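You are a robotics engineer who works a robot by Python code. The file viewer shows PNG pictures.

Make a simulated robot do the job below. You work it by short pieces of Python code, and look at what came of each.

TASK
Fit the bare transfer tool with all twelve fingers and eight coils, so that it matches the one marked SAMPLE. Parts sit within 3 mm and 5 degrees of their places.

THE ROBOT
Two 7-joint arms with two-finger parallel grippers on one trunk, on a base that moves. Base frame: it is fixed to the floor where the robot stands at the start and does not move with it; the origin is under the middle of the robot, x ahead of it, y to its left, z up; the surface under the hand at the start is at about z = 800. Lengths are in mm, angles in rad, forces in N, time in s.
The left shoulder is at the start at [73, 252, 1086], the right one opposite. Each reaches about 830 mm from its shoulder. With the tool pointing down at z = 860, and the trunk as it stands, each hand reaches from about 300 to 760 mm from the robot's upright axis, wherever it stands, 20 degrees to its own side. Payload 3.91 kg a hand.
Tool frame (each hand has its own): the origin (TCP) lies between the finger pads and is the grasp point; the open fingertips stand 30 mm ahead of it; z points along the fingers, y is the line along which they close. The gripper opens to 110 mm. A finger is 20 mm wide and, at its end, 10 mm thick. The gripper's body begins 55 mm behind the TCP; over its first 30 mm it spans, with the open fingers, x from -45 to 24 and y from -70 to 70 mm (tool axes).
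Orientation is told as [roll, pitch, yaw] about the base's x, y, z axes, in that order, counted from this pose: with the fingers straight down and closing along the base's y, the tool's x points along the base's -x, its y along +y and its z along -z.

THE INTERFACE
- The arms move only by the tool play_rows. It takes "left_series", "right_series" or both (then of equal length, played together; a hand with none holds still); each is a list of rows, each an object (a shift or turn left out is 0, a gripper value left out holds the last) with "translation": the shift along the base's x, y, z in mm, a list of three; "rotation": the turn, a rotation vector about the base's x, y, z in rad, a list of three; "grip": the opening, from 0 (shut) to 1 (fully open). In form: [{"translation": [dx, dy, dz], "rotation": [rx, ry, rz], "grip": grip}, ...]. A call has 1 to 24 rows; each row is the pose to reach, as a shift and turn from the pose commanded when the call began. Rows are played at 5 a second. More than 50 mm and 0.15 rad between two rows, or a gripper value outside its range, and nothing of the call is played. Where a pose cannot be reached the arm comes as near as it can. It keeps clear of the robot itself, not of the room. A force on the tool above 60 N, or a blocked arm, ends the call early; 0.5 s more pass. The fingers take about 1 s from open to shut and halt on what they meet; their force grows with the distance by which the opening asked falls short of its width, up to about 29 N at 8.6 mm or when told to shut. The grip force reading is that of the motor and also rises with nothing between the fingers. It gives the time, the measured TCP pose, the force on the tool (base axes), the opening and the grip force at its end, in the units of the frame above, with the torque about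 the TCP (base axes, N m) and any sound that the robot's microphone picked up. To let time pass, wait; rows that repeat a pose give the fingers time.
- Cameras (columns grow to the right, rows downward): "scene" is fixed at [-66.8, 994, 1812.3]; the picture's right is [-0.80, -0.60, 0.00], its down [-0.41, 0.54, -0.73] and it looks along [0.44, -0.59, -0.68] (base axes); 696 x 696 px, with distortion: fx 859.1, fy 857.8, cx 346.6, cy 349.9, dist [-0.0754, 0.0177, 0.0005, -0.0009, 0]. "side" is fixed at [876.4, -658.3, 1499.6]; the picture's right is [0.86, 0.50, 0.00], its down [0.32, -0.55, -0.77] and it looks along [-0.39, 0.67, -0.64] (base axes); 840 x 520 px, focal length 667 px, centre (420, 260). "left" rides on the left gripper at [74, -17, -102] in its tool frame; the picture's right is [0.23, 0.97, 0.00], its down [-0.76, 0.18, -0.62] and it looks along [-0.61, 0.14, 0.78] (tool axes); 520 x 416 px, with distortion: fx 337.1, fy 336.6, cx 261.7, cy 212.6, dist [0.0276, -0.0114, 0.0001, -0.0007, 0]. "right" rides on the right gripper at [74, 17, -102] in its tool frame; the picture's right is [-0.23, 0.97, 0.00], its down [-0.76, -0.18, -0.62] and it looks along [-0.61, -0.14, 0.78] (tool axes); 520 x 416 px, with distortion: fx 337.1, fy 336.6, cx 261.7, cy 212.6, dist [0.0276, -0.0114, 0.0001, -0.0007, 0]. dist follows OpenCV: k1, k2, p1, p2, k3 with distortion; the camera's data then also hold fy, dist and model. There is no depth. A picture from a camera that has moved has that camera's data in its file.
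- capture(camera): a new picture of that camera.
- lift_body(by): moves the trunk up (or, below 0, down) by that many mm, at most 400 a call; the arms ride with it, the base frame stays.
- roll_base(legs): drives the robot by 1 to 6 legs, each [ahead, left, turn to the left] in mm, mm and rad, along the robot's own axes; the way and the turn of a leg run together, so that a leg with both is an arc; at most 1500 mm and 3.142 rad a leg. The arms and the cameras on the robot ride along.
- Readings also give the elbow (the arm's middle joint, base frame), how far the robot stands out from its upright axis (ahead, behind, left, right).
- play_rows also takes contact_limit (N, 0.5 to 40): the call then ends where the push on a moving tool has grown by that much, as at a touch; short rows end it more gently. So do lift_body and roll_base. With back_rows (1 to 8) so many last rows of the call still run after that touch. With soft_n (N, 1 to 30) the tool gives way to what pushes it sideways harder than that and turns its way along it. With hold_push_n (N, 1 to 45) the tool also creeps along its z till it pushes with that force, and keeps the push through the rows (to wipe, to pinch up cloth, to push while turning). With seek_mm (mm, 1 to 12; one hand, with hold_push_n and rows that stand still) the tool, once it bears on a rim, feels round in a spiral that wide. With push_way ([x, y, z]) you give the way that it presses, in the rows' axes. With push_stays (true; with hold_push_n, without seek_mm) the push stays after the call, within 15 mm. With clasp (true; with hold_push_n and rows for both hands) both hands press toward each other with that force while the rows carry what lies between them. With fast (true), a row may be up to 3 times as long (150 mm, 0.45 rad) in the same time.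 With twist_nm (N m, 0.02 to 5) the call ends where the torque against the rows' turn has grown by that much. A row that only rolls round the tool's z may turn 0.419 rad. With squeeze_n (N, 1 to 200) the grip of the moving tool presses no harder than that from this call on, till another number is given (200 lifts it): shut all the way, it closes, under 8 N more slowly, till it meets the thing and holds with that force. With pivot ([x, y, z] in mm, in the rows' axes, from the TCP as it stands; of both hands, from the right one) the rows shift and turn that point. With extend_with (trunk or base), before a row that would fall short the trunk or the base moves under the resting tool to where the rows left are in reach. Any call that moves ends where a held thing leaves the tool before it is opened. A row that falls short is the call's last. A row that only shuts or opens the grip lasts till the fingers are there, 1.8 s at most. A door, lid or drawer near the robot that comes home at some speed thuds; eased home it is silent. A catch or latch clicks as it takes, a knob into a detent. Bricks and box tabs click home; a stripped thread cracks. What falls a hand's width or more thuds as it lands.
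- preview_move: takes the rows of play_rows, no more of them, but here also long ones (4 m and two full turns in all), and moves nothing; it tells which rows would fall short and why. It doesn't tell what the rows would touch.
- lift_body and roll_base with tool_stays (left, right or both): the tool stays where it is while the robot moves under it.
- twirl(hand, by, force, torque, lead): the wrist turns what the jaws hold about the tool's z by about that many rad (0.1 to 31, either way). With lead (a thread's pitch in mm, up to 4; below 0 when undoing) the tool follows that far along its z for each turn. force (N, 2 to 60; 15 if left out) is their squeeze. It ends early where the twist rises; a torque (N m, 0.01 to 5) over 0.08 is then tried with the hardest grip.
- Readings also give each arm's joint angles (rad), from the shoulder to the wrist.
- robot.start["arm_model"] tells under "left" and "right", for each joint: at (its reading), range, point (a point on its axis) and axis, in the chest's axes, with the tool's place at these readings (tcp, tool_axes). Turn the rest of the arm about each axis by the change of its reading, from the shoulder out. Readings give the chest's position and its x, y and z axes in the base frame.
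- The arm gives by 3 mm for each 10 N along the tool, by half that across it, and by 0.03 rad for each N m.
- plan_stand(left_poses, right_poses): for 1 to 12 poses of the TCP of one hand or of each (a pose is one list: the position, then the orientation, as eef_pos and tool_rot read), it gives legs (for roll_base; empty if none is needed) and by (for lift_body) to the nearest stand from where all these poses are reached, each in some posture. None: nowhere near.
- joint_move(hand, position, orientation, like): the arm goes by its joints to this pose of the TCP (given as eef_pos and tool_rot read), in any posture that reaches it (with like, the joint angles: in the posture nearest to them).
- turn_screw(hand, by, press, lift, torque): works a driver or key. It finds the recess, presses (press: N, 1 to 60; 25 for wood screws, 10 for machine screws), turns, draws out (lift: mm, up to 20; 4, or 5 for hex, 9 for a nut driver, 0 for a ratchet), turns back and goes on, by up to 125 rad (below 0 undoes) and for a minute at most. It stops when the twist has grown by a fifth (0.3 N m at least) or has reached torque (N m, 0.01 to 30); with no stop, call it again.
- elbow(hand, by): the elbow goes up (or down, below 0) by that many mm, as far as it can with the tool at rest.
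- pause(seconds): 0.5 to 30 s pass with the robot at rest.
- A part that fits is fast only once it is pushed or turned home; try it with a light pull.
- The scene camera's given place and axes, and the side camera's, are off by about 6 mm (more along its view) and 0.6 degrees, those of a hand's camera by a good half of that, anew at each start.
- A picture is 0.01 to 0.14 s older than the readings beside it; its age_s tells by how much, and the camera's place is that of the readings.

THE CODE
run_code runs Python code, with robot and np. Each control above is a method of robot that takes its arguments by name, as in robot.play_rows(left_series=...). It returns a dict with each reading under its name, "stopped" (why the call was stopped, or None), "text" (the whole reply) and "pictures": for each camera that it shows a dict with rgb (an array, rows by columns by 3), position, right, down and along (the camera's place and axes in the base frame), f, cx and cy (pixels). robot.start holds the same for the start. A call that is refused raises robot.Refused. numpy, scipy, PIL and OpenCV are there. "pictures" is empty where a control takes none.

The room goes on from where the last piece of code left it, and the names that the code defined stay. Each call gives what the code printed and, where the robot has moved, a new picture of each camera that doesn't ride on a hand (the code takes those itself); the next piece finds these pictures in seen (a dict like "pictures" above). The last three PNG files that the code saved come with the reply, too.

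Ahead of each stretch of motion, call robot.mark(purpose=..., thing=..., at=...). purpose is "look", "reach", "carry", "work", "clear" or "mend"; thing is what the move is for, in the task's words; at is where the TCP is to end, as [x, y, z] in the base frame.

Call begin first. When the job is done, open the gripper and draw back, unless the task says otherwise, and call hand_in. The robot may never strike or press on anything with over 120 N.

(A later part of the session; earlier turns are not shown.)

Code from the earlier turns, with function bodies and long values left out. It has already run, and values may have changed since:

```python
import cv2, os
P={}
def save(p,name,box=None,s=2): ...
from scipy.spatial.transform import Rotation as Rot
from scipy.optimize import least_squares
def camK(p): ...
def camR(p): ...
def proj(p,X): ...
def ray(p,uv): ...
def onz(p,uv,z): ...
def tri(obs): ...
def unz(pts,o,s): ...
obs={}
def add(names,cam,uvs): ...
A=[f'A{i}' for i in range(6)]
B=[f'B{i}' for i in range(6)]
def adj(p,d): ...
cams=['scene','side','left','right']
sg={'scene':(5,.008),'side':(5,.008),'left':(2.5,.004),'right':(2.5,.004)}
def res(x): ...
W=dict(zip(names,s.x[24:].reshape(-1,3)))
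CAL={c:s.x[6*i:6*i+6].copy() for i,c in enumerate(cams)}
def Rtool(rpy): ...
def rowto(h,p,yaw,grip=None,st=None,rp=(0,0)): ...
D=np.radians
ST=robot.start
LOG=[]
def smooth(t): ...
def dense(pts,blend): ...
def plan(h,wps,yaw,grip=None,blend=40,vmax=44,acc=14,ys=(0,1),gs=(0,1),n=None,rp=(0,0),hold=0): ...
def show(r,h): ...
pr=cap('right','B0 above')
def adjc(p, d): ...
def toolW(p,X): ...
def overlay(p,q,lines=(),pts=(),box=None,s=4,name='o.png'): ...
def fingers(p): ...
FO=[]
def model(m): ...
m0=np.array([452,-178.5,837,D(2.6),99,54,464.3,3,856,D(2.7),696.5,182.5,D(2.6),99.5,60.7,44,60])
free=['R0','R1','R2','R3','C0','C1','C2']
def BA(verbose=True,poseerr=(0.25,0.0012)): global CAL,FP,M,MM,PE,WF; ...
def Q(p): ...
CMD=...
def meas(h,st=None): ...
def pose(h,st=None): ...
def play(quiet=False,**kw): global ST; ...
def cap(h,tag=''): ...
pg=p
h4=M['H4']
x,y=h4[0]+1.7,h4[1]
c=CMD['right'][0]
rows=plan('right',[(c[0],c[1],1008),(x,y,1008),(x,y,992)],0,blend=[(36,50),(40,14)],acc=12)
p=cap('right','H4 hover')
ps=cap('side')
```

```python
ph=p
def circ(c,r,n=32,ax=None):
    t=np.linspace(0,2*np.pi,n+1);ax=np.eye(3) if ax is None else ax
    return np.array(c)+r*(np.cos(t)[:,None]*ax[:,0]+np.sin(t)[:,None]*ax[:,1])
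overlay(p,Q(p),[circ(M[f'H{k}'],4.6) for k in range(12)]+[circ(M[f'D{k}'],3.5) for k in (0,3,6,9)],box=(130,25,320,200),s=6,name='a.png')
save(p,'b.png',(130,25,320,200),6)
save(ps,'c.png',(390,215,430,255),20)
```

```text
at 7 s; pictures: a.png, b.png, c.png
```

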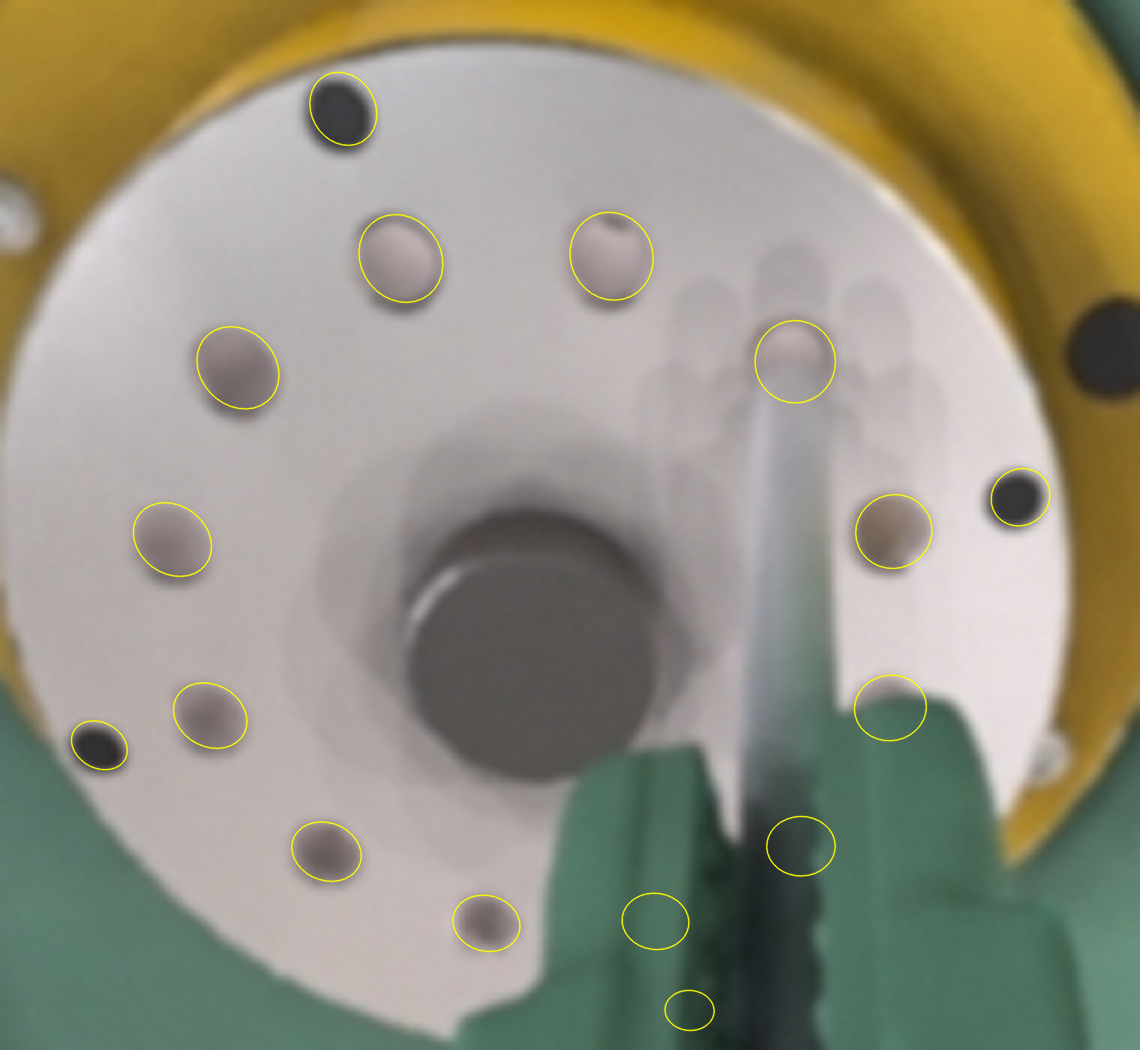

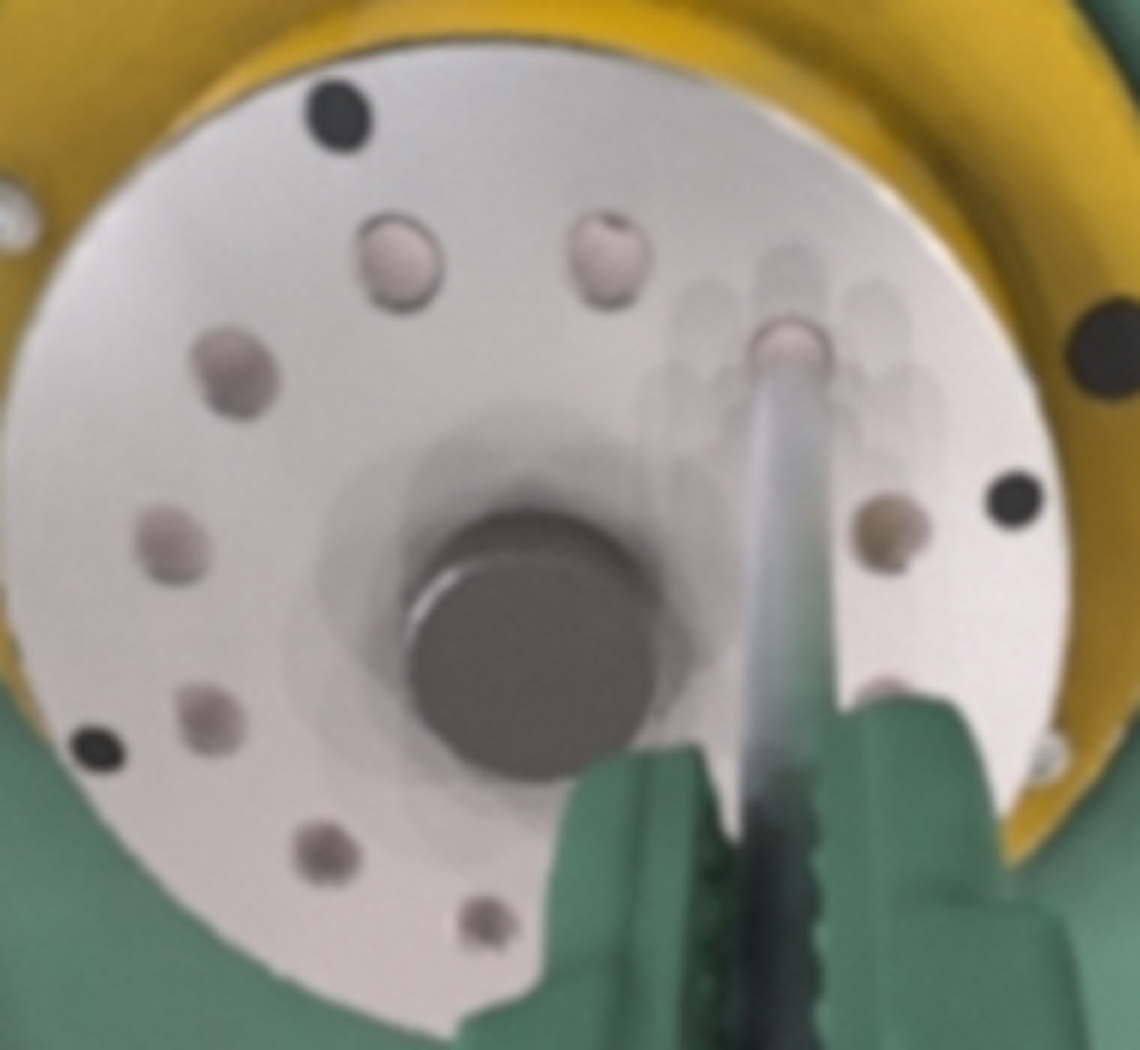

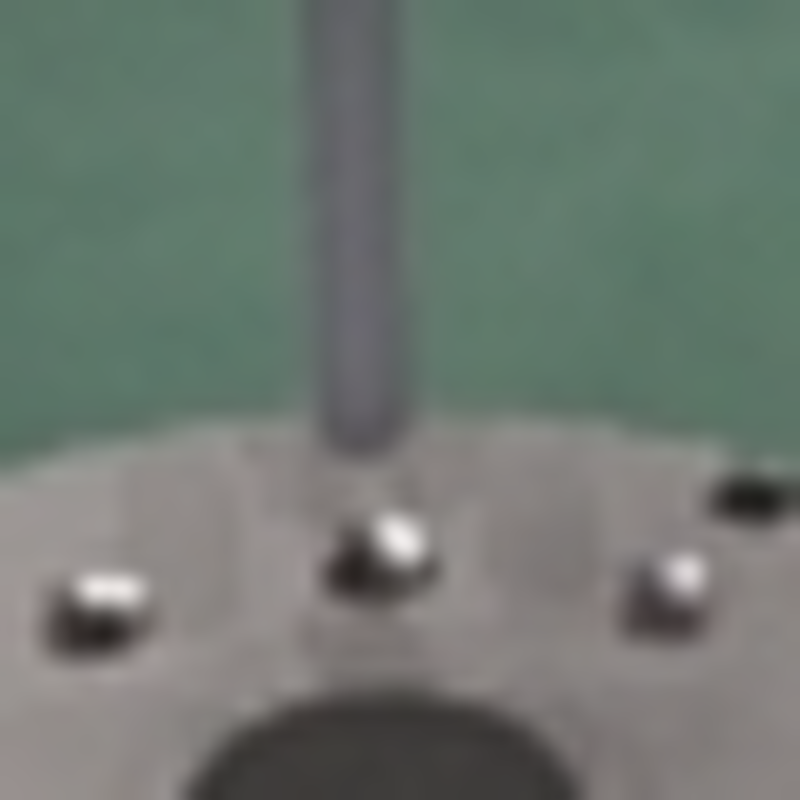

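```python
P['r3']=ph
add(['D6','D3','D9','H6','H5','H7','H8','H9','H10','H11','H3'],'r3',unz([(339,116),(1014,499),(98,749),(399,263),(609,260),(235,373),(171,545),(210,720),(326,854),(487,923),(890,533)],(130,25),6))
BA()
qs=Q(P['side'])
# pin line from the grasp
base=(M['B0b']-pg['tcp'])@pg['R'];top=(M['B0t']-pg['tcp'])@pg['R'];print(base,top)
L=[]
for d in (15,20,25,30):
    t=toolW(ph,base+[0,0,d])[0];print(d,t,t-M['H4'],(proj(qs,t)[0]-[390,215]+.5)*20-.5,(proj(Q(ph),t)[0]-[130,25]+.5)*6-.5)
print((proj(qs,M['H4'])[0]-[390,215]+.5)*20-.5)
t=toolW(ph,base+[0,0,25])[0]
overlay(ph,Q(ph),[circ(t,2.5),circ(t+[0,0,1.5],4),circ(toolW(ph,base-[0,0,30])[0],4),(circ(M['H4'],4.7),(255,0,0))],box=(235,65,290,130),s=14,name='a.png')
overlay(ps,qs,[circ(t,2.5),circ(t+[0,0,1.5],4),circ(toolW(ph,base-[0,0,30])[0],4),(circ(M['H4'],4.7),(255,0,0))],box=(390,205,430,255),s=16,name='b.png')
```

```text
side 57 rms 0.23 max 0.61 C2 [0. 0. 0.] [0. 0. 0.]
scene 58 rms 0.2 max 0.61 H11 [0. 0. 0.] [0. 0. 0.]
r1 25 rms 0.44 max 1.66 A2t [0.04 0.06 0.14] [ 0.01 -0.01 -0.07]
right 10 rms 0.44 max 0.83 A2b [-0.21 -0.17 -0.04] [-0.02  0.1   0.06]
r2 12 rms 0.35 max 0.99 B1t [0.05 0.41 0.07] [ 0.07 -0.05 -0.01]
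left 9 rms 0.33 max 0.76 D3 [ 0.03 -0.03 -0.03] [-0.01 -0.01  0.01]
r3 11 rms 0.19 max 0.45 H11 [ 0.07 -0.1  -0.15] [-0.03 -0.   -0.04]
cost 89.98752824653165
scene [-0.73  4.99  6.02] [ 0.25  0.61 -0.69] +- [2.97 3.05 2.82]
side [ 2.78  1.08 -4.32] [-0.08  0.48  0.1 ] +- [1.99 2.02 1.54]
left [-2.23  3.54  0.61] [-0.06 -0.01  0.48] +- [0.45 0.64 1.02]
right [-0.85 -1.73 -0.69] [ 0.1   0.05 -0.1 ] +- [0.34 0.46 0.99]
[ 454.24 -179.52  837.43    0.05   98.55   53.29  466.16    1.47  855.45    0.05  697.76  181.32    0.04   99.97   60.51   44.17   60.21] [2.65 2.59 2.54]
[0.59 0.31 1.05 0.   0.29 0.27 0.59 0.33 1.   0.   0.92 0.9  0.01 0.61 0.12 0.08 0.15]
[ 9.48  1.57 29.67]
[[533.58 372.91 809.99]
 [680.72 500.28 810.03]
 [609.74 531.46 809.9 ]
 [355.86 514.1  809.94]
 [402.44 274.19 809.71]
 [429.06 421.25 809.79]
 [456.2  544.15 809.72]]
[ 1.59 -0.88 93.97] [ 2.08 -0.39 -4.58]
15 [439.7   38.75 882.43] [-2.22 -0.63 26.98] [343.42 280.98] [783.39 427.53]
20 [439.7   38.77 877.43] [-2.23 -0.61 21.98] [344.58 332.49] [783.51 410.69]
25 [439.69  38.79 872.43] [-2.23 -0.59 16.98] [345.73 383.68] [783.63 394.45]
30 [439.69  38.81 867.43] [-2.24 -0.57 11.98] [346.88 434.56] [783.75 378.78]
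[377.48 560.6 ]
at 7 s; pictures: a.png, b.png
```

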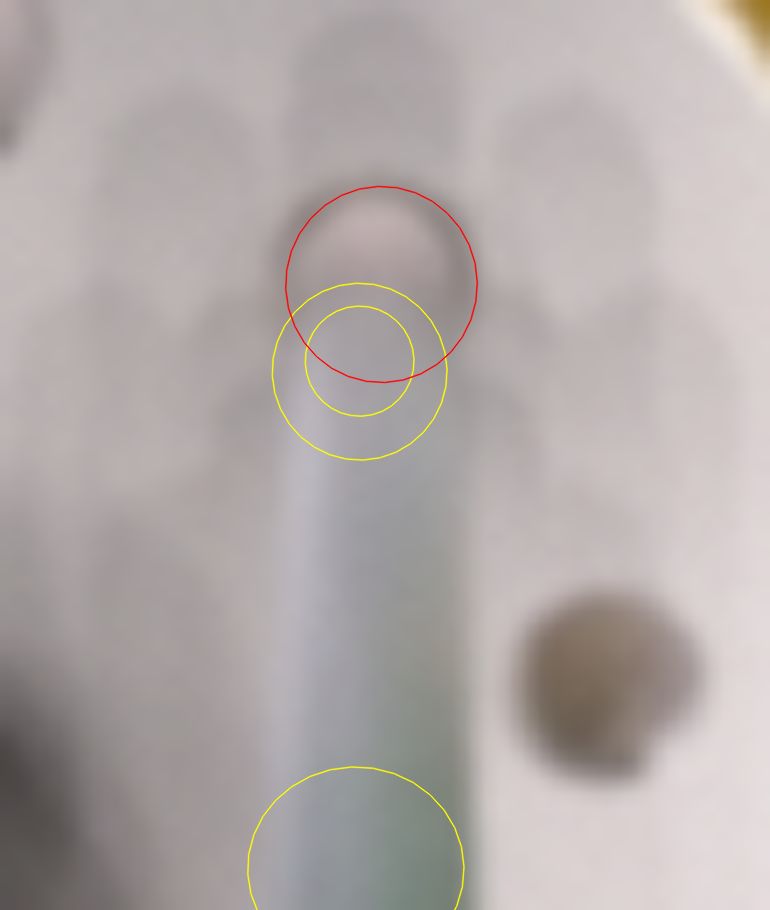

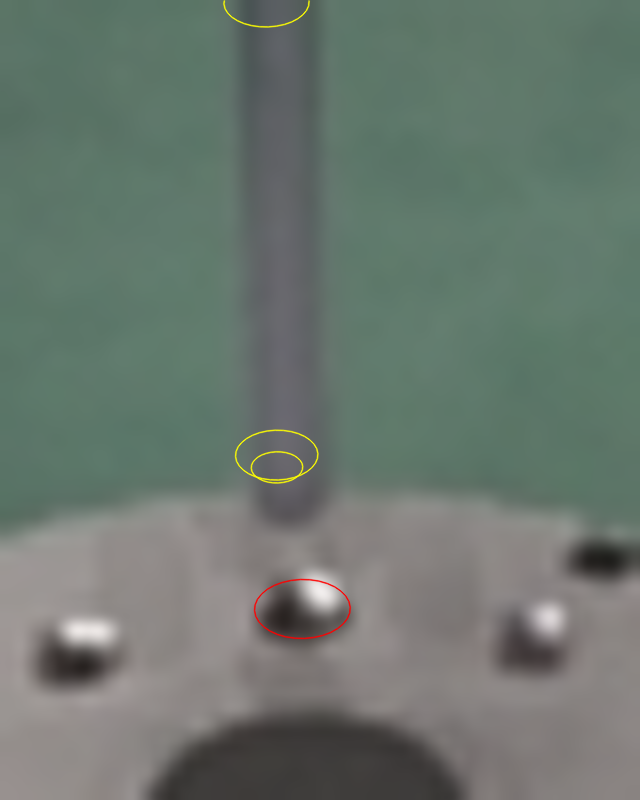

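```python
def T(d,rot=None,grip=None):
    r={'translation':[float(v) for v in d]}
    if rot is not None: r['rotation']=[float(v) for v in rot]
    if grip is not None: r['grip']=float(grip)
    return r
print(CMD['right'][0])
r=play(right_series=[T((1.2,-0.2,-4)),T((1.7,-0.3,-9))])
p=cap('right','H4 mouth');ps=cap('side')
t=toolW(p,base+[0,0,30])[0];print(t-M['H4'])
overlay(p,Q(p),[circ(t,2.5),circ(t+[0,0,1.5],4),(circ(M['H4'],4.7),(255,0,0))],box=(235,65,290,130),s=14,name='a.png')
overlay(ps,qs,[circ(t,2.5),circ(t+[0,0,1.5],4),(circ(M['H4'],4.7),(255,0,0))],box=(390,205,430,255),s=16,name='b.png')
```

```text
[443.61  39.46 992.  ]
t 7.8 stop None right [445.4  40.9 982.6] [-0.001, -0.004, 0.0] F [0.6, -0.1, -0.6] T [-0.02, -0.02, 0.01] gap 7.1 gf 29.0 []
[2.38 0.51 3.18]
at 8 s; pictures: scene, side, a.png, b.png
```

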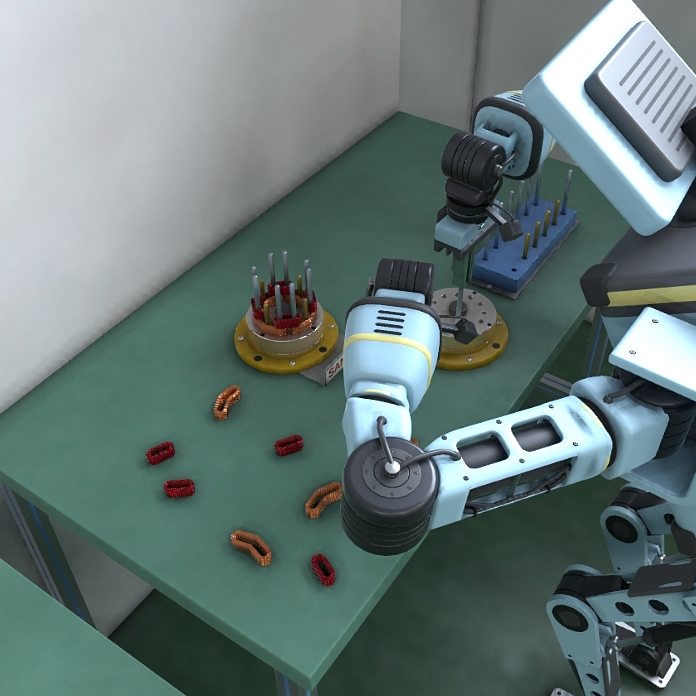

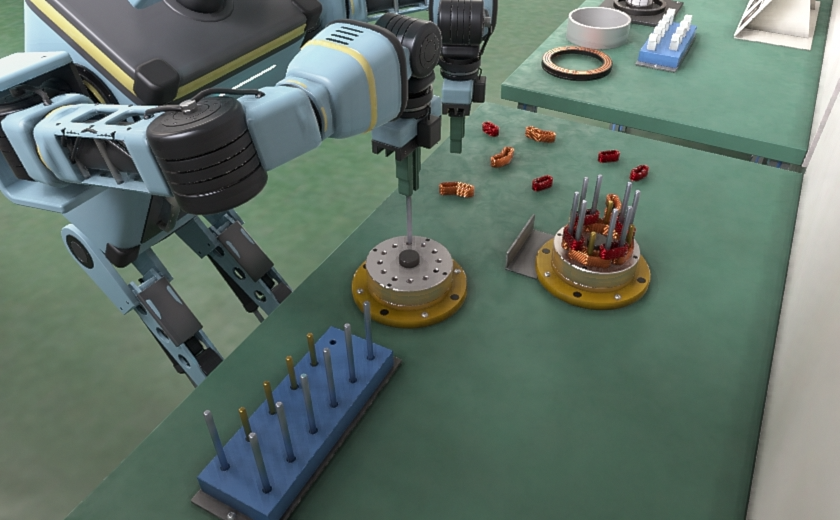

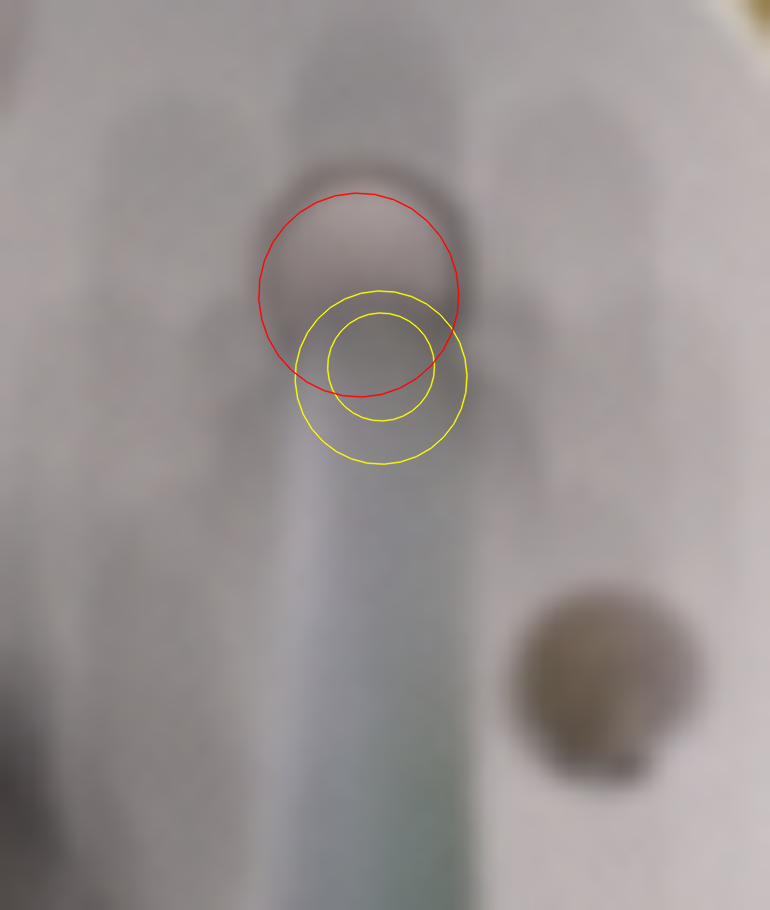

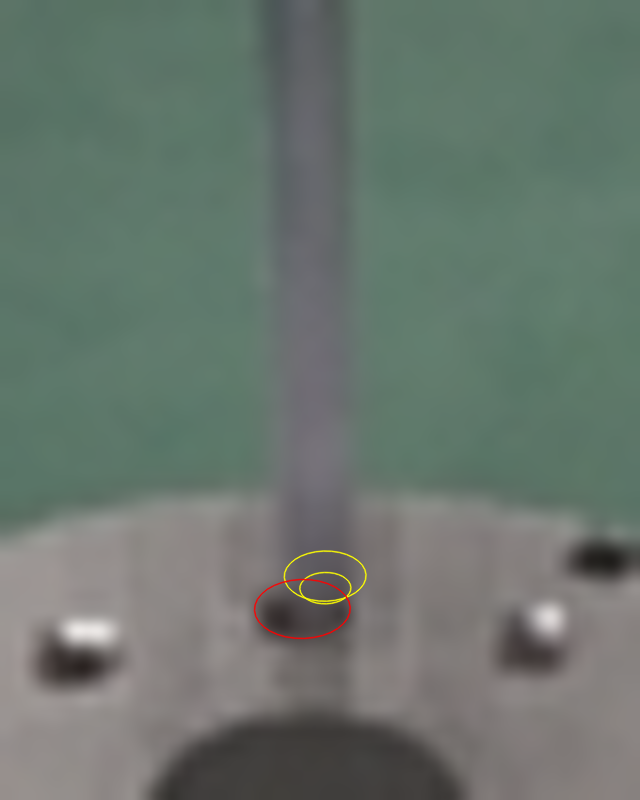

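```python
for k,q in [('start',P['right'])]+[(q['tag'],q) for q in LOG if q['hand']=='right']:
    print(k,(q['position']-q['tcp'])@q['R'],(camR(q)@q['R']).round(4).tolist(),q['age_s'])
for i in range(3):
    q=robot.capture(camera='right')['pictures']['right'];print(q['position'],q['along'].tolist(),q['right'].tolist(),q['age_s'])
print(p['position'],p['along'].tolist())
```

```text
start [  73.     18.2  -100.65] [[-0.228, 0.9737, -0.0018], [-0.76, -0.1791, -0.6248], [-0.6086, -0.1411, 0.7808]] 0.036
B0 above [  73.5    17.2  -101.23] [[-0.2275, 0.9738, -0.0022], [-0.7608, -0.1792, -0.6238], [-0.6078, -0.1402, 0.7816]] 0.047
B0 gripped [  73.99   17.28 -100.65] [[-0.2287, 0.9735, -0.0005], [-0.7614, -0.1792, -0.623], [-0.6066, -0.1421, 0.7822]] 0.041
H4 hover [  71.7    17.3  -100.96] [[-0.2271, 0.9739, -0.0004], [-0.7622, -0.178, -0.6223], [-0.6061, -0.1411, 0.7828]] 0.03
H4 mouth [ 73.6   16.8  -99.41] [[-0.2277, 0.9737, -0.0003], [-0.7614, -0.1782, -0.6233], [-0.6069, -0.1417, 0.782]] 0.035
[ 371.4   57.8 1081.7] [0.6101, -0.1425, -0.7794] [0.2277, 0.9737, 0.0002] 0.035
[ 371.4   57.8 1081.7] [0.6101, -0.1425, -0.7794] [0.2277, 0.9737, 0.0002] 0.035
[ 371.4   57.8 1081.7] [0.6101, -0.1425, -0.7794] [0.2277, 0.9737, 0.0002] 0.035
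[ 371.4   57.8 1081.7] [0.6101, -0.1425, -0.7794]
at 8 s; pictures: none, as the robot has not moved
```

```python
from scipy.ndimage import map_coordinates, gaussian_filter
def gray(p): return gaussian_filter(p['rgb'].astype(float).mean(2),0.5)
def edge_meas(p,q,X,Xo,pol,rng=3.0,img=None):
    # X points on the edge, Xo points slightly outside; pol=+1: outside is brighter, 0: either
    g=gray(p) if img is None else img;u=proj(q,X);n=proj(q,Xo)-u
    return edge_uv(g,u,n,pol,rng)
def edge_uv(g,u,n,pol,rng):
    n=n/np.linalg.norm(n,axis=1,keepdims=True);s=np.arange(-rng-1,rng+1.01,0.25)
    pts=u[:,None,:]+s[None,:,None]*n[:,None,:]
    if g.ndim==2: pr_=map_coordinates(g,[pts[...,1],pts[...,0]],order=3,mode='nearest');d=(pr_[:,4:]-pr_[:,:-4]);d=d*pol if pol else np.abs(d)
    else:
        pr_=np.stack([map_coordinates(g[...,k],[pts[...,1],pts[...,0]],order=3,mode='nearest') for k in range(g.shape[2])],-1);d=np.linalg.norm(pr_[:,4:]-pr_[:,:-4],axis=2)
    ss=s[2:-2];i=d.argmax(1);ok=(i>0)&(i<d.shape[1]-1);i=np.clip(i,1,d.shape[1]-2);k=np.arange(len(i))
    a,b,c=d[k,i-1],d[k,i],d[k,i+1];off=ss[i]+0.25*0.5*(a-c)/np.minimum(a-2*b+c,-1e-6)
    ok&=(u[:,0]>4)&(u[:,0]<g.shape[1]-5)&(u[:,1]>4)&(u[:,1]<g.shape[0]-5)
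    return u+off[:,None]*n,n,b,ok
def seg_dist(u,a,b):
    t=np.clip(((u-a)@(b-a))/((b-a)@(b-a)+1e-9),0,1);return np.linalg.norm(u-a-t[:,None]*(b-a),axis=1)
PINS={}  # hole k -> standing height
def hidden(p,q,X,extra=()):
    u=proj(q,X);h=np.zeros(len(u),bool);rgb=p['rgb'].astype(float)
    for k,ht in PINS.items():
        a,b=proj(q,[M[f'H{k}'],M[f'H{k}']+[0,0,ht]]);d=np.linalg.norm(M[f'H{k}']+[0,0,ht]-q['position'])
        h|=seg_dist(u,a,b)<4.5*q['f']/d+2.5
    for a,b,r in extra: h|=seg_dist(u,np.array(a,float),np.array(b,float))<r
    gm=cv2.dilate(((rgb[...,1]-rgb[...,0])>18).astype(np.uint8),np.ones((7,7)))
    ui=np.clip(np.round(u).astype(int),0,[rgb.shape[1]-1,rgb.shape[0]-1]);h|=gm[ui[:,1],ui[:,0]]>0
    return h
def pnp_disc(p,extra=(),prior=(0.8,0.003),verbose=True):
    q0=Q(p);t=np.linspace(0,2*np.pi,20,endpoint=False);E=np.c_[np.cos(t),np.sin(t),0*t]
    C=[];Dn=[];cl=[]
    for k in range(12):
        if k not in PINS: C+=[M[f'H{k}']]*20;Dn+=list(E);cl+=[0]*20
    for k in (0,3,6,9): C+=[M[f'D{k}']]*20;Dn+=list(E);cl+=[1]*20
    C=np.array(C);Dn=np.array(Dn);cl=np.array(cl);x=np.r_[np.zeros(6),4.8,3.5];g=gray(p)
    for it,rng in enumerate((4,2.5,1.5,1.5)):
        q=adjc(q0,x[:6]);X=C+Dn*x[6:][cl][:,None]
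        u,n,st,ok=edge_meas(p,q,X,X+Dn*.1,1,rng,g);ok&=~hidden(p,q,X,extra)&(st>4)
        w=np.where(cl==1,1/0.3,1/0.6)*np.clip(st/15,0.3,1)
        def res(x):
            e=((proj(adjc(q0,x[:6]),C[ok]+Dn[ok]*x[6:][cl[ok]][:,None])-u[ok])*n[ok]).sum(1)
            return np.r_[e*w[ok]*0.6,x[:3]/prior[0],x[3:6]/prior[1],(x[6:]-[4.8,3.5])/0.2]
        x=least_squares(res,x,x_scale=[1,1,1,.003,.003,.003,1,1],loss='soft_l1').x
    e=res(x)[:ok.sum()]/w[ok]/0.6
    if verbose: print('pnp',ok.sum(),'pts med',np.median(np.abs(e)).round(2),'d',x[:3],np.degrees(x[3:6]),x[6:])
    return adjc(q0,x[:6])
def tocam(q,X): return (np.atleast_2d(X)-q['position'])@camR(q).T
def fromcam(q,X): return q['position']+np.atleast_2d(X)@camR(q)
PINX=[((262,85),(260,215),11)]
qg=adjc(pg,CAL['right']+PE['r2'])
bC=tocam(qg,M['B0b'])[0];tC=tocam(qg,M['B0t'])[0];tipC=bC+(bC-tC)/np.linalg.norm(bC-tC)*30
pm=p
for nm,pp in (('hover',ph),('mouth',pm)):
    q=pnp_disc(pp,PINX);print(nm,fromcam(q,tipC)-M['H4'],'by reading',fromcam(Q(pp),tipC)-M['H4'])
t=fromcam(q,tipC)[0]
overlay(pm,q,[circ(t,2.5),circ(t+[0,0,1.5],4),circ(fromcam(q,bC)[0],4),(circ(M['H4'],4.8),(255,0,0)),(circ(M['H3'],4.8),(255,0,0))],box=(235,65,290,130),s=14,name='a.png')
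overlay(pg,qg,[circ(M['B0b'],4),circ(M['B0b'],5.2),circ(M['B0t']-[0,0,1.5],4)],box=(235,85,290,230),s=8,name='b.png')
```

```text
pnp 212 pts med 0.25 d [ 0.21 -0.11 -0.42] [-0.04 -0.01 -0.06] [4.87 3.4 ]
hover [[-1.09 -0.23 12.14]] by reading [[-0.66 -0.67 11.94]]
pnp 213 pts med 0.3 d [-0.06  0.74 -1.71] [0.15 0.04 0.03] [4.82 3.42]
mouth [[ 2.31 -0.5   3.67]] by reading [[ 2.31 -0.22  1.68]]
at 8 s; pictures: a.png, b.png
```

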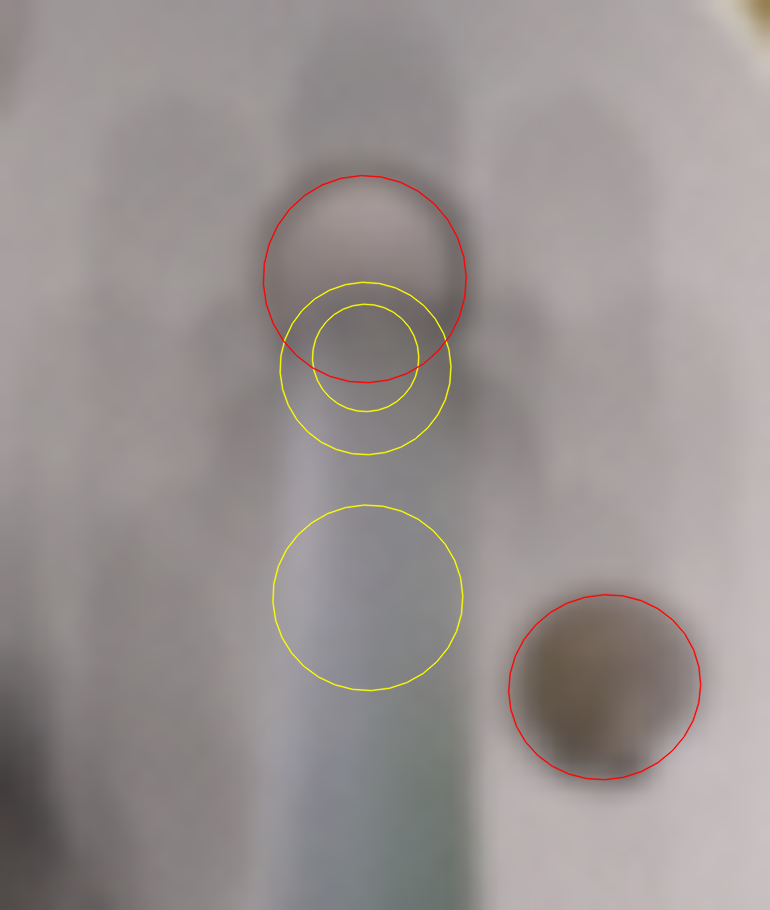

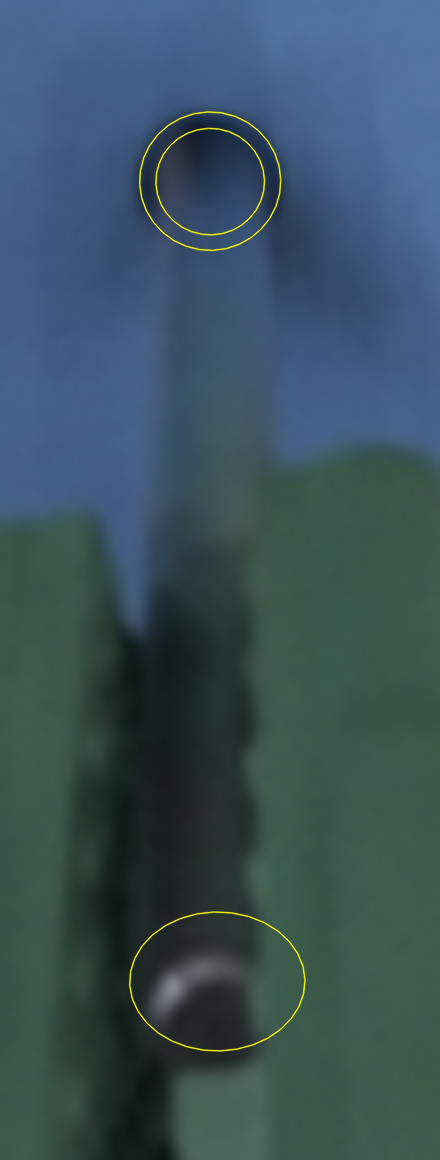

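```python
robot.mark(purpose='work',thing='steel finger',at=[443.5,39.2,951])
rows=[T((-1.7,0,-1))]+[T((-1.7,0,-z)) for z in (4,8,13,18,23,27,30,32,34)]
r=play(right_series=rows,contact_limit=8)
p=cap('right','H4 in');ps=cap('side')
q=pnp_disc(p,PINX);print(fromcam(q,tipC)-M['H4'],fromcam(q,tC)-M['H4'])
save(p,'a.png',(130,25,330,230),5)
```

```text
t 10.1 stop None right [443.   40.1 948. ] [-0.001, -0.004, 0.0] F [1.2, -0.9, -0.6] T [-0.01, 0.0, -0.03] gap 7.1 gf 29.1 []
pnp 185 pts med 0.24 d [ 1.33 -0.64 -0.33] [-0.08 -0.08 -0.11] [4.89 3.47]
[[ -0.09  -0.46 -29.76]] [[-1.09  0.53 98.79]]
at 10 s; pictures: scene, side, a.png
```

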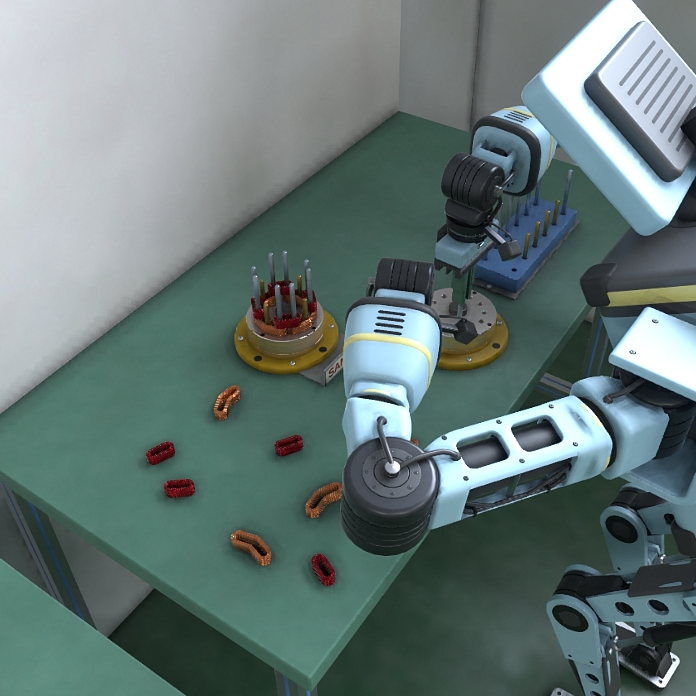

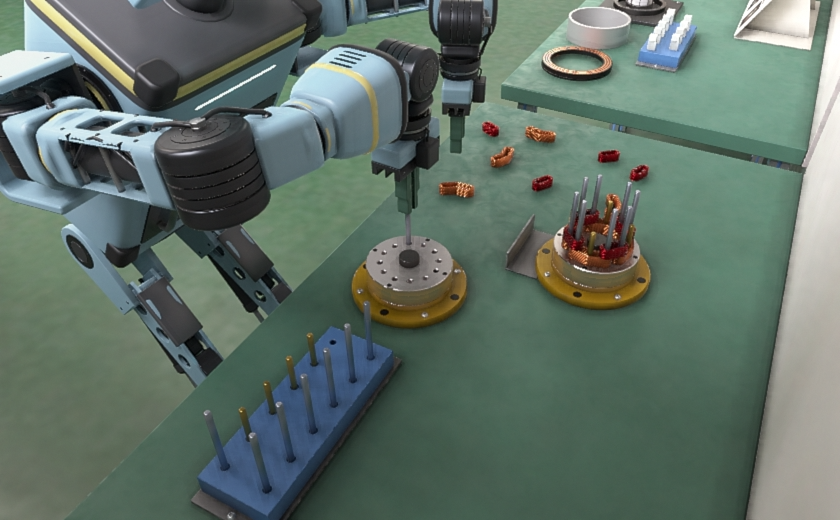

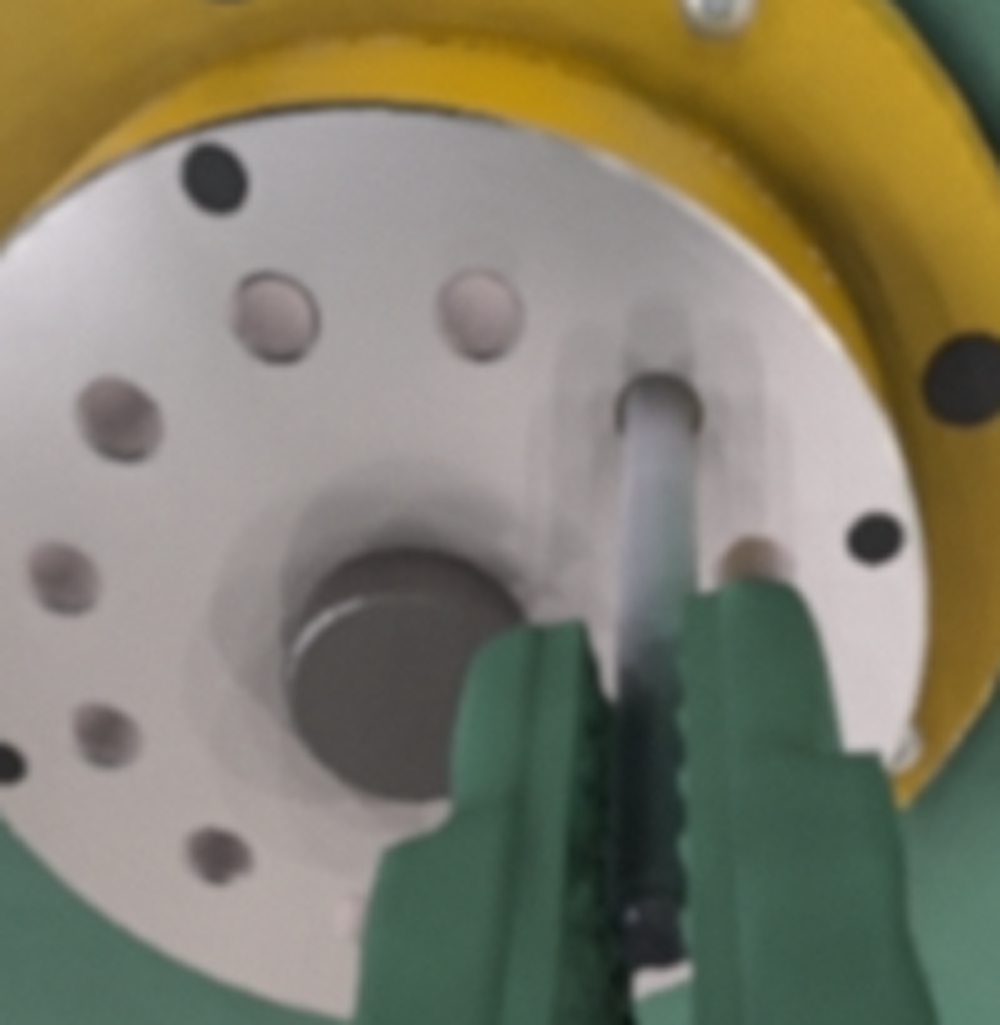

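```python
r=play(right_series=[T((0,0,-z)) for z in (1.5,3,4.5,6)],contact_limit=6)
p=cap('right','H4 seated')
q=pnp_disc(p,PINX);print(fromcam(q,tipC)-M['H4'],fromcam(q,tC)-M['H4'])
```

```text
t 11.3 stop stopped in row 4 (right hand): the force on the tool changed by as much as was asked; the commanded pose now lies on the row's line, as far along as the tool got right [442.8  40.1 948. ] [-0.001, -0.004, 0.0] F [0.3, 0.3, 0.9] T [0.04, 0.02, 0.0] gap 7.1 gf 29.0 []
    ["stopped in row 4 (right hand): the force on the tool changed by as much as was asked; the commanded pose now lies on the row's line, as far along as the tool got"]
pnp 184 pts med 0.22 d [ 1.48 -0.59 -0.24] [-0.1  -0.06 -0.09] [4.91 3.48]
[[ -0.24  -0.4  -29.8 ]] [[-1.25  0.57 98.75]]
at 11 s; pictures: scene, side
```

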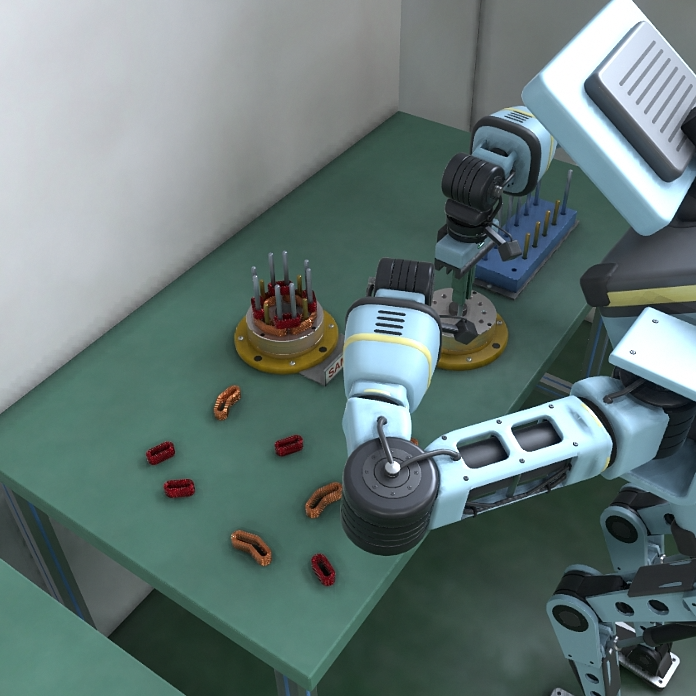

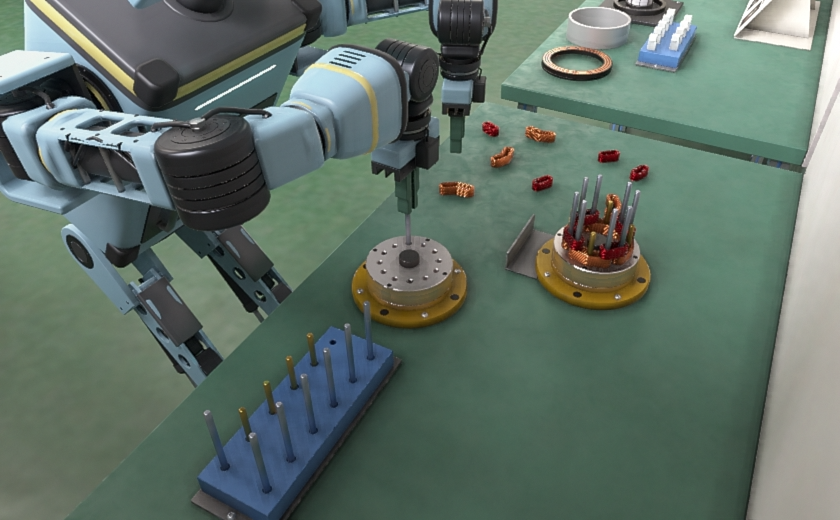

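```python
CMD['right']=(np.array([443.6,39.2,948.8]),Rtool([0,0,0]))
def play(quiet=False,**kw):
    global ST
    r=robot.play_rows(**kw);ST=r
    for h in ('left','right'):
        if h+'_series' in kw:
            l=kw[h+'_series'][-1];p,R=CMD[h]
            pe=p+np.array(l.get('translation',[0,0,0]));Re=Rot.from_rotvec(l.get('rotation',[0,0,0])).as_matrix()@R
            if kw.get('hold_push_n') or kw.get('soft_n'): CMD[h]=meas(h)
            elif r['stopped']:
                m=meas(h)[0]
                CMD[h]=(np.r_[pe[:2],m[2]],Re) if np.linalg.norm(m[:2]-pe[:2])<4 else meas(h)
            else: CMD[h]=(pe,Re)
            if not quiet: show(r,h)
    ex=[l for l in r['text'].split('\n') if not l.startswith(('left_','right_','time_s','left joints','right joints','trunk','robot x','stands out','chest','stopped in row'))]
    if ex: print('   ',ex)
    return r
def show(r,h):
    print('t',r['time_s'],h,np.array(r[h+'_eef_pos']),'cmd',CMD[h][0],np.array(r[h+'_tool_rot']).round(3).tolist(),'F',r[h+'_ft_force'],'gap',r[h+'_finger_gap'],'gf',r[h+'_gripper_force'],'STOP '+r['stopped'][:75] if r['stopped'] else '')
def mount(h):
    L=[q for q in LOG if q['hand']==h]+[P[h]]
    pos=np.mean([(Q(q)['position']-q['tcp'])@q['R'] for q in L],0)
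    Rm=Rot.from_matrix([camR(Q(q))@q['R'] for q in L]).mean().as_matrix()
    return pos,Rm
MOUNT={h:mount(h) for h in ('left','right')};print(MOUNT)
def toolof(q):
    pos,Rm=MOUNT[q['hand']];R=camR(q).T@Rm;return q['position']-R@pos,R
RACK={n:(53.3 if n in('B1','B2','B3','B4') else 98.5) for n in A+B if n!='B0'}
PINS[4]=100
def obstacles(skip=()):
    O=[(n,M[n+'b'],ht) for n,ht in RACK.items() if n not in skip]+[(k,M[f'H{k}'],ht) for k,ht in PINS.items() if k not in skip]
    O+=[(f'S{k}',M[f'S{k}']*[1,1,0]+[0,0,855],100) for k in range(12)]
    return O
def clearance(h,rows,gap,held=None,skip=()):
    p0,R0=CMD[h];best=(1e9,None);prev=(np.zeros(3),np.zeros(3))
    boxes=[((-10.5,-gap/2-11,8),(10.5,-gap/2,30)),((-10.5,gap/2,8),(10.5,gap/2+11,30)),((-11,-gap/2-20,-55),(11,-gap/2,8)),((-11,gap/2,-55),(11,gap/2+20,8)),((-45,-70,-90),(24,70,-53))]
    if held: boxes.append(((-4,-4,0),(4,4,held)))
    O=obstacles(skip);pts=np.concatenate([b+np.outer(np.linspace(0,ht,21),[0,0,1]) for n,b,ht in O]);nm=[n for n,b,ht in O for i in range(21)]
    for i,r in enumerate(rows):
        cur=(np.array(r['translation']),np.array(r.get('rotation',[0,0,0])))
        for f in (.25,.5,.75,1):
            p=p0+prev[0]*(1-f)+cur[0]*f;R=Rot.from_rotvec(prev[1]*(1-f)+cur[1]*f).as_matrix()@R0;l=(pts-p)@R
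            for j,(lo,hi) in enumerate(boxes):
                d=np.maximum(np.maximum(np.array(lo)-l,l-np.array(hi)),0);dd=np.hypot(np.maximum(np.hypot(d[:,0],d[:,1])-4,0),d[:,2])
                if dd.min()<best[0]: best=(round(float(dd.min()),1),nm[dd.argmin()],'row',i,'box',j)
        prev=cur
    return best
def pnp_rack(p,own):
    q0=Q(p);t=np.linspace(0,2*np.pi,24,endpoint=False);E=np.c_[np.cos(t),np.sin(t),0*t];g=gray(p)
    nm=A+B;C=np.repeat([M[n+'b'] for n in nm],24,0);Dn=np.tile(E,(12,1));wn=np.repeat([2.0 if n==own else 1 for n in nm],24);x=np.r_[np.zeros(6),5.2]
    rgb=p['rgb'].astype(float);blue=cv2.erode(((rgb[...,2]-rgb[...,1])>6).astype(np.uint8),np.ones((3,3)))
    for rng in (3.5,2,1.5,1.5):
        q=adjc(q0,x[:6]);X=C+Dn*x[6];u,n,st,ok=edge_meas(p,q,X,X+Dn*.1,1,rng,g);u0=proj(q,X)
        for k,ht in list(RACK.items()):
            a,b=proj(q,[M[k+'b']+[0,0,3],M[k+'b']+[0,0,ht]]);rr=4.3*q['f']/np.linalg.norm(M[k+'b']-q['position'])
            ok&=~((seg_dist(u0,a,b)<rr+1.5)&((u0-a)@(b-a)>-0.3*rr*np.linalg.norm(b-a)))
        ui=np.clip(np.round(u0+2*n).astype(int),0,[519,415]);ok&=(blue[ui[:,1],ui[:,0]]>0)&(st>3)&(u0[:,1]<240)
        def res(x):
            e=((proj(adjc(q0,x[:6]),C[ok]+Dn[ok]*x[6])-u[ok])*n[ok]).sum(1)
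            return np.r_[e*wn[ok]*1.2,x[:3]/0.8,x[3:6]/0.003,(x[6]-5.2)/0.15]
        x=least_squares(res,x,x_scale=[1,1,1,.003,.003,.003,1],loss='soft_l1').x
    print('rack pnp',ok.sum(),'own',(ok&(wn>1)).sum(),'med',np.median(np.abs(res(x)[:ok.sum()]/wn[ok]/1.2)).round(2),x[:3],np.degrees(x[3:6]),x[6].round(2))
    return adjc(q0,x[:6])
RACK['B0']=98.5;q=pnp_rack(pg,'B0');del RACK['B0'];tp,Rr=toolof(q)
print('base,top in tool',(M['B0b']-tp)@Rr,(M['B0t']-tp)@Rr)
q=pnp_disc(p,PINX);tp,Rr=toolof(q);print('hole in tool when seated',(M['H4']-tp)@Rr)
def fetch(n,yaw=0,dry=False):
    brass=RACK[n]<60;b=M[n+'b'];zt=b[2]+RACK[n]+(5 if brass else -4.5);c=CMD['right'][0]
    ztop=max([M['H0'][2]+v for v in PINS.values()]+[b[2]+RACK[n]])+30+10
    return plan('right',[(c[0],c[1],ztop+12),(b[0],b[1],ztop+12),(b[0],b[1],zt)],yaw,blend=[(20,45),(60,30)],acc=13,ys=(0.15,0.85)),[b[0],b[1],zt]
rows,at=fetch('B1');print(len(rows),clearance('right',rows,27))
print(np.array([r['translation'] for r in rows])+CMD['right'][0])
```

```text
{'left': (array([  70.98,  -17.57, -103.11]), array([[ 0.23,  0.97,  0.01],
       [-0.76,  0.19, -0.62],
       [-0.61,  0.14,  0.78]])), 'right': (array([  75.11,   16.56, -100.65]), array([[-0.23,  0.97, -0.  ],
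       [-0.76, -0.18, -0.63],
       [-0.61, -0.14,  0.78]]))}
rack pnp 118 own 15 med 0.13 [ 0.32  0.2  -0.41] [ 0.11 -0.02  0.09] 5.44
base,top in tool [ 0.94 -1.46 93.95] [ 1.34 -1.01 -4.6 ]
pnp 181 pts med 0.21 d [ 1.48 -0.57 -0.25] [-0.1  -0.06 -0.09] [4.92 3.48]
hole in tool when seated [ 0.78 -1.16 93.87]
15 (6.6, 'B2', 'row', 14, 'box', 2)
[[ 443.6    39.2   956.41]
 [ 443.6    39.2   976.24]
 [ 443.7    37.2   994.95]
 [ 444.52   20.05 1005.03]
 [ 446.08  -12.14 1007.45]
 [ 448.11  -54.14 1007.45]
 [ 450.17  -96.86 1007.45]
 [ 452.23 -139.58 1007.45]
 [ 454.24 -181.14 1006.69]
 [ 455.68 -211.13  998.59]
 [ 456.27 -223.27  981.93]
 [ 456.29 -223.64  954.86]
 [ 456.29 -223.64  923.22]
 [ 456.29 -223.64  903.34]
 [ 456.29 -223.64  895.73]]
at 11 s; pictures: none, as the robot has not moved
```

```python
GOPEN=0.21
def release_fetch(n,yaw=0,prev='steel finger'):
    rows,at=fetch(n,yaw);cl=clearance('right',rows,23);print('clear',cl,len(rows));assert cl[0]>3.5
    pv=robot.preview_move(right_series=rows)['text'];assert pv.startswith('every row'),pv
    robot.mark(purpose='clear',thing=prev,at=[float(v) for v in CMD['right'][0]])
    play(right_series=[T((0,0,0),grip=GOPEN)],quiet=True)
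    robot.mark(purpose='reach',thing=('brass' if RACK[n]<60 else 'steel')+' finger',at=[float(v) for v in at])
    rows.append(dict(rows[-1],grip=0.0));play(right_series=rows)
    return inhand(n)
def inhand(n):
    global HELD
    p=cap('right',n+' gripped');q=pnp_rack(p,n);tp,Rr=toolof(q)
    b=(M[n+'b']-tp)@Rr;t=(M[n+'t']-tp)@Rr;tip=b+(b-t)/np.linalg.norm(b-t)*30
    print('base',b,'top',t,'tip',tip)
    tip[1]=-1.1;t[1]=-1.0
    HELD=dict(n=n,tip=tip,top=t,ht=RACK[n],p=p,q=q);return p
p=release_fetch('B1')
q=HELD['q'];overlay(p,q,[circ(M['B1b'],4),circ(M['B1b'],5.4),circ(M['B1t']-[0,0,1],4)],box=(200,85,330,230),s=7,name='a.png')
ps=cap('side');overlay(ps,qs,[circ(M['H4']+[0,0,99],4),circ(M['H4'],4)],box=(385,185,435,255),s=12,name='b.png')
overlay(ps,qs,[circ(M[f'S{k}']-[0,0,1],4) for k in range(12)],box=(565,165,650,245),s=12,name='c.png')
```

```text
clear (6.3, 4, 'row', 2, 'box', 1) 15
t 15.7 right [ 455.8 -223.   897.5] cmd [ 456.29 -223.64  895.73] [-0.001, -0.004, 0.0] F [-0.3, -0.9, -0.2] gap 7.0 gf 29.0 
rack pnp 95 own 15 med 0.22 [ 0.36  0.08 -0.5 ] [ 0.01 -0.08 -0.01] 5.39
base [ 0.01 -1.3  59.37] top [-0.14 -1.43  6.08] tip [ 0.09 -1.23 89.36]
at 16 s; pictures: scene, side, a.png, b.png, c.png
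```

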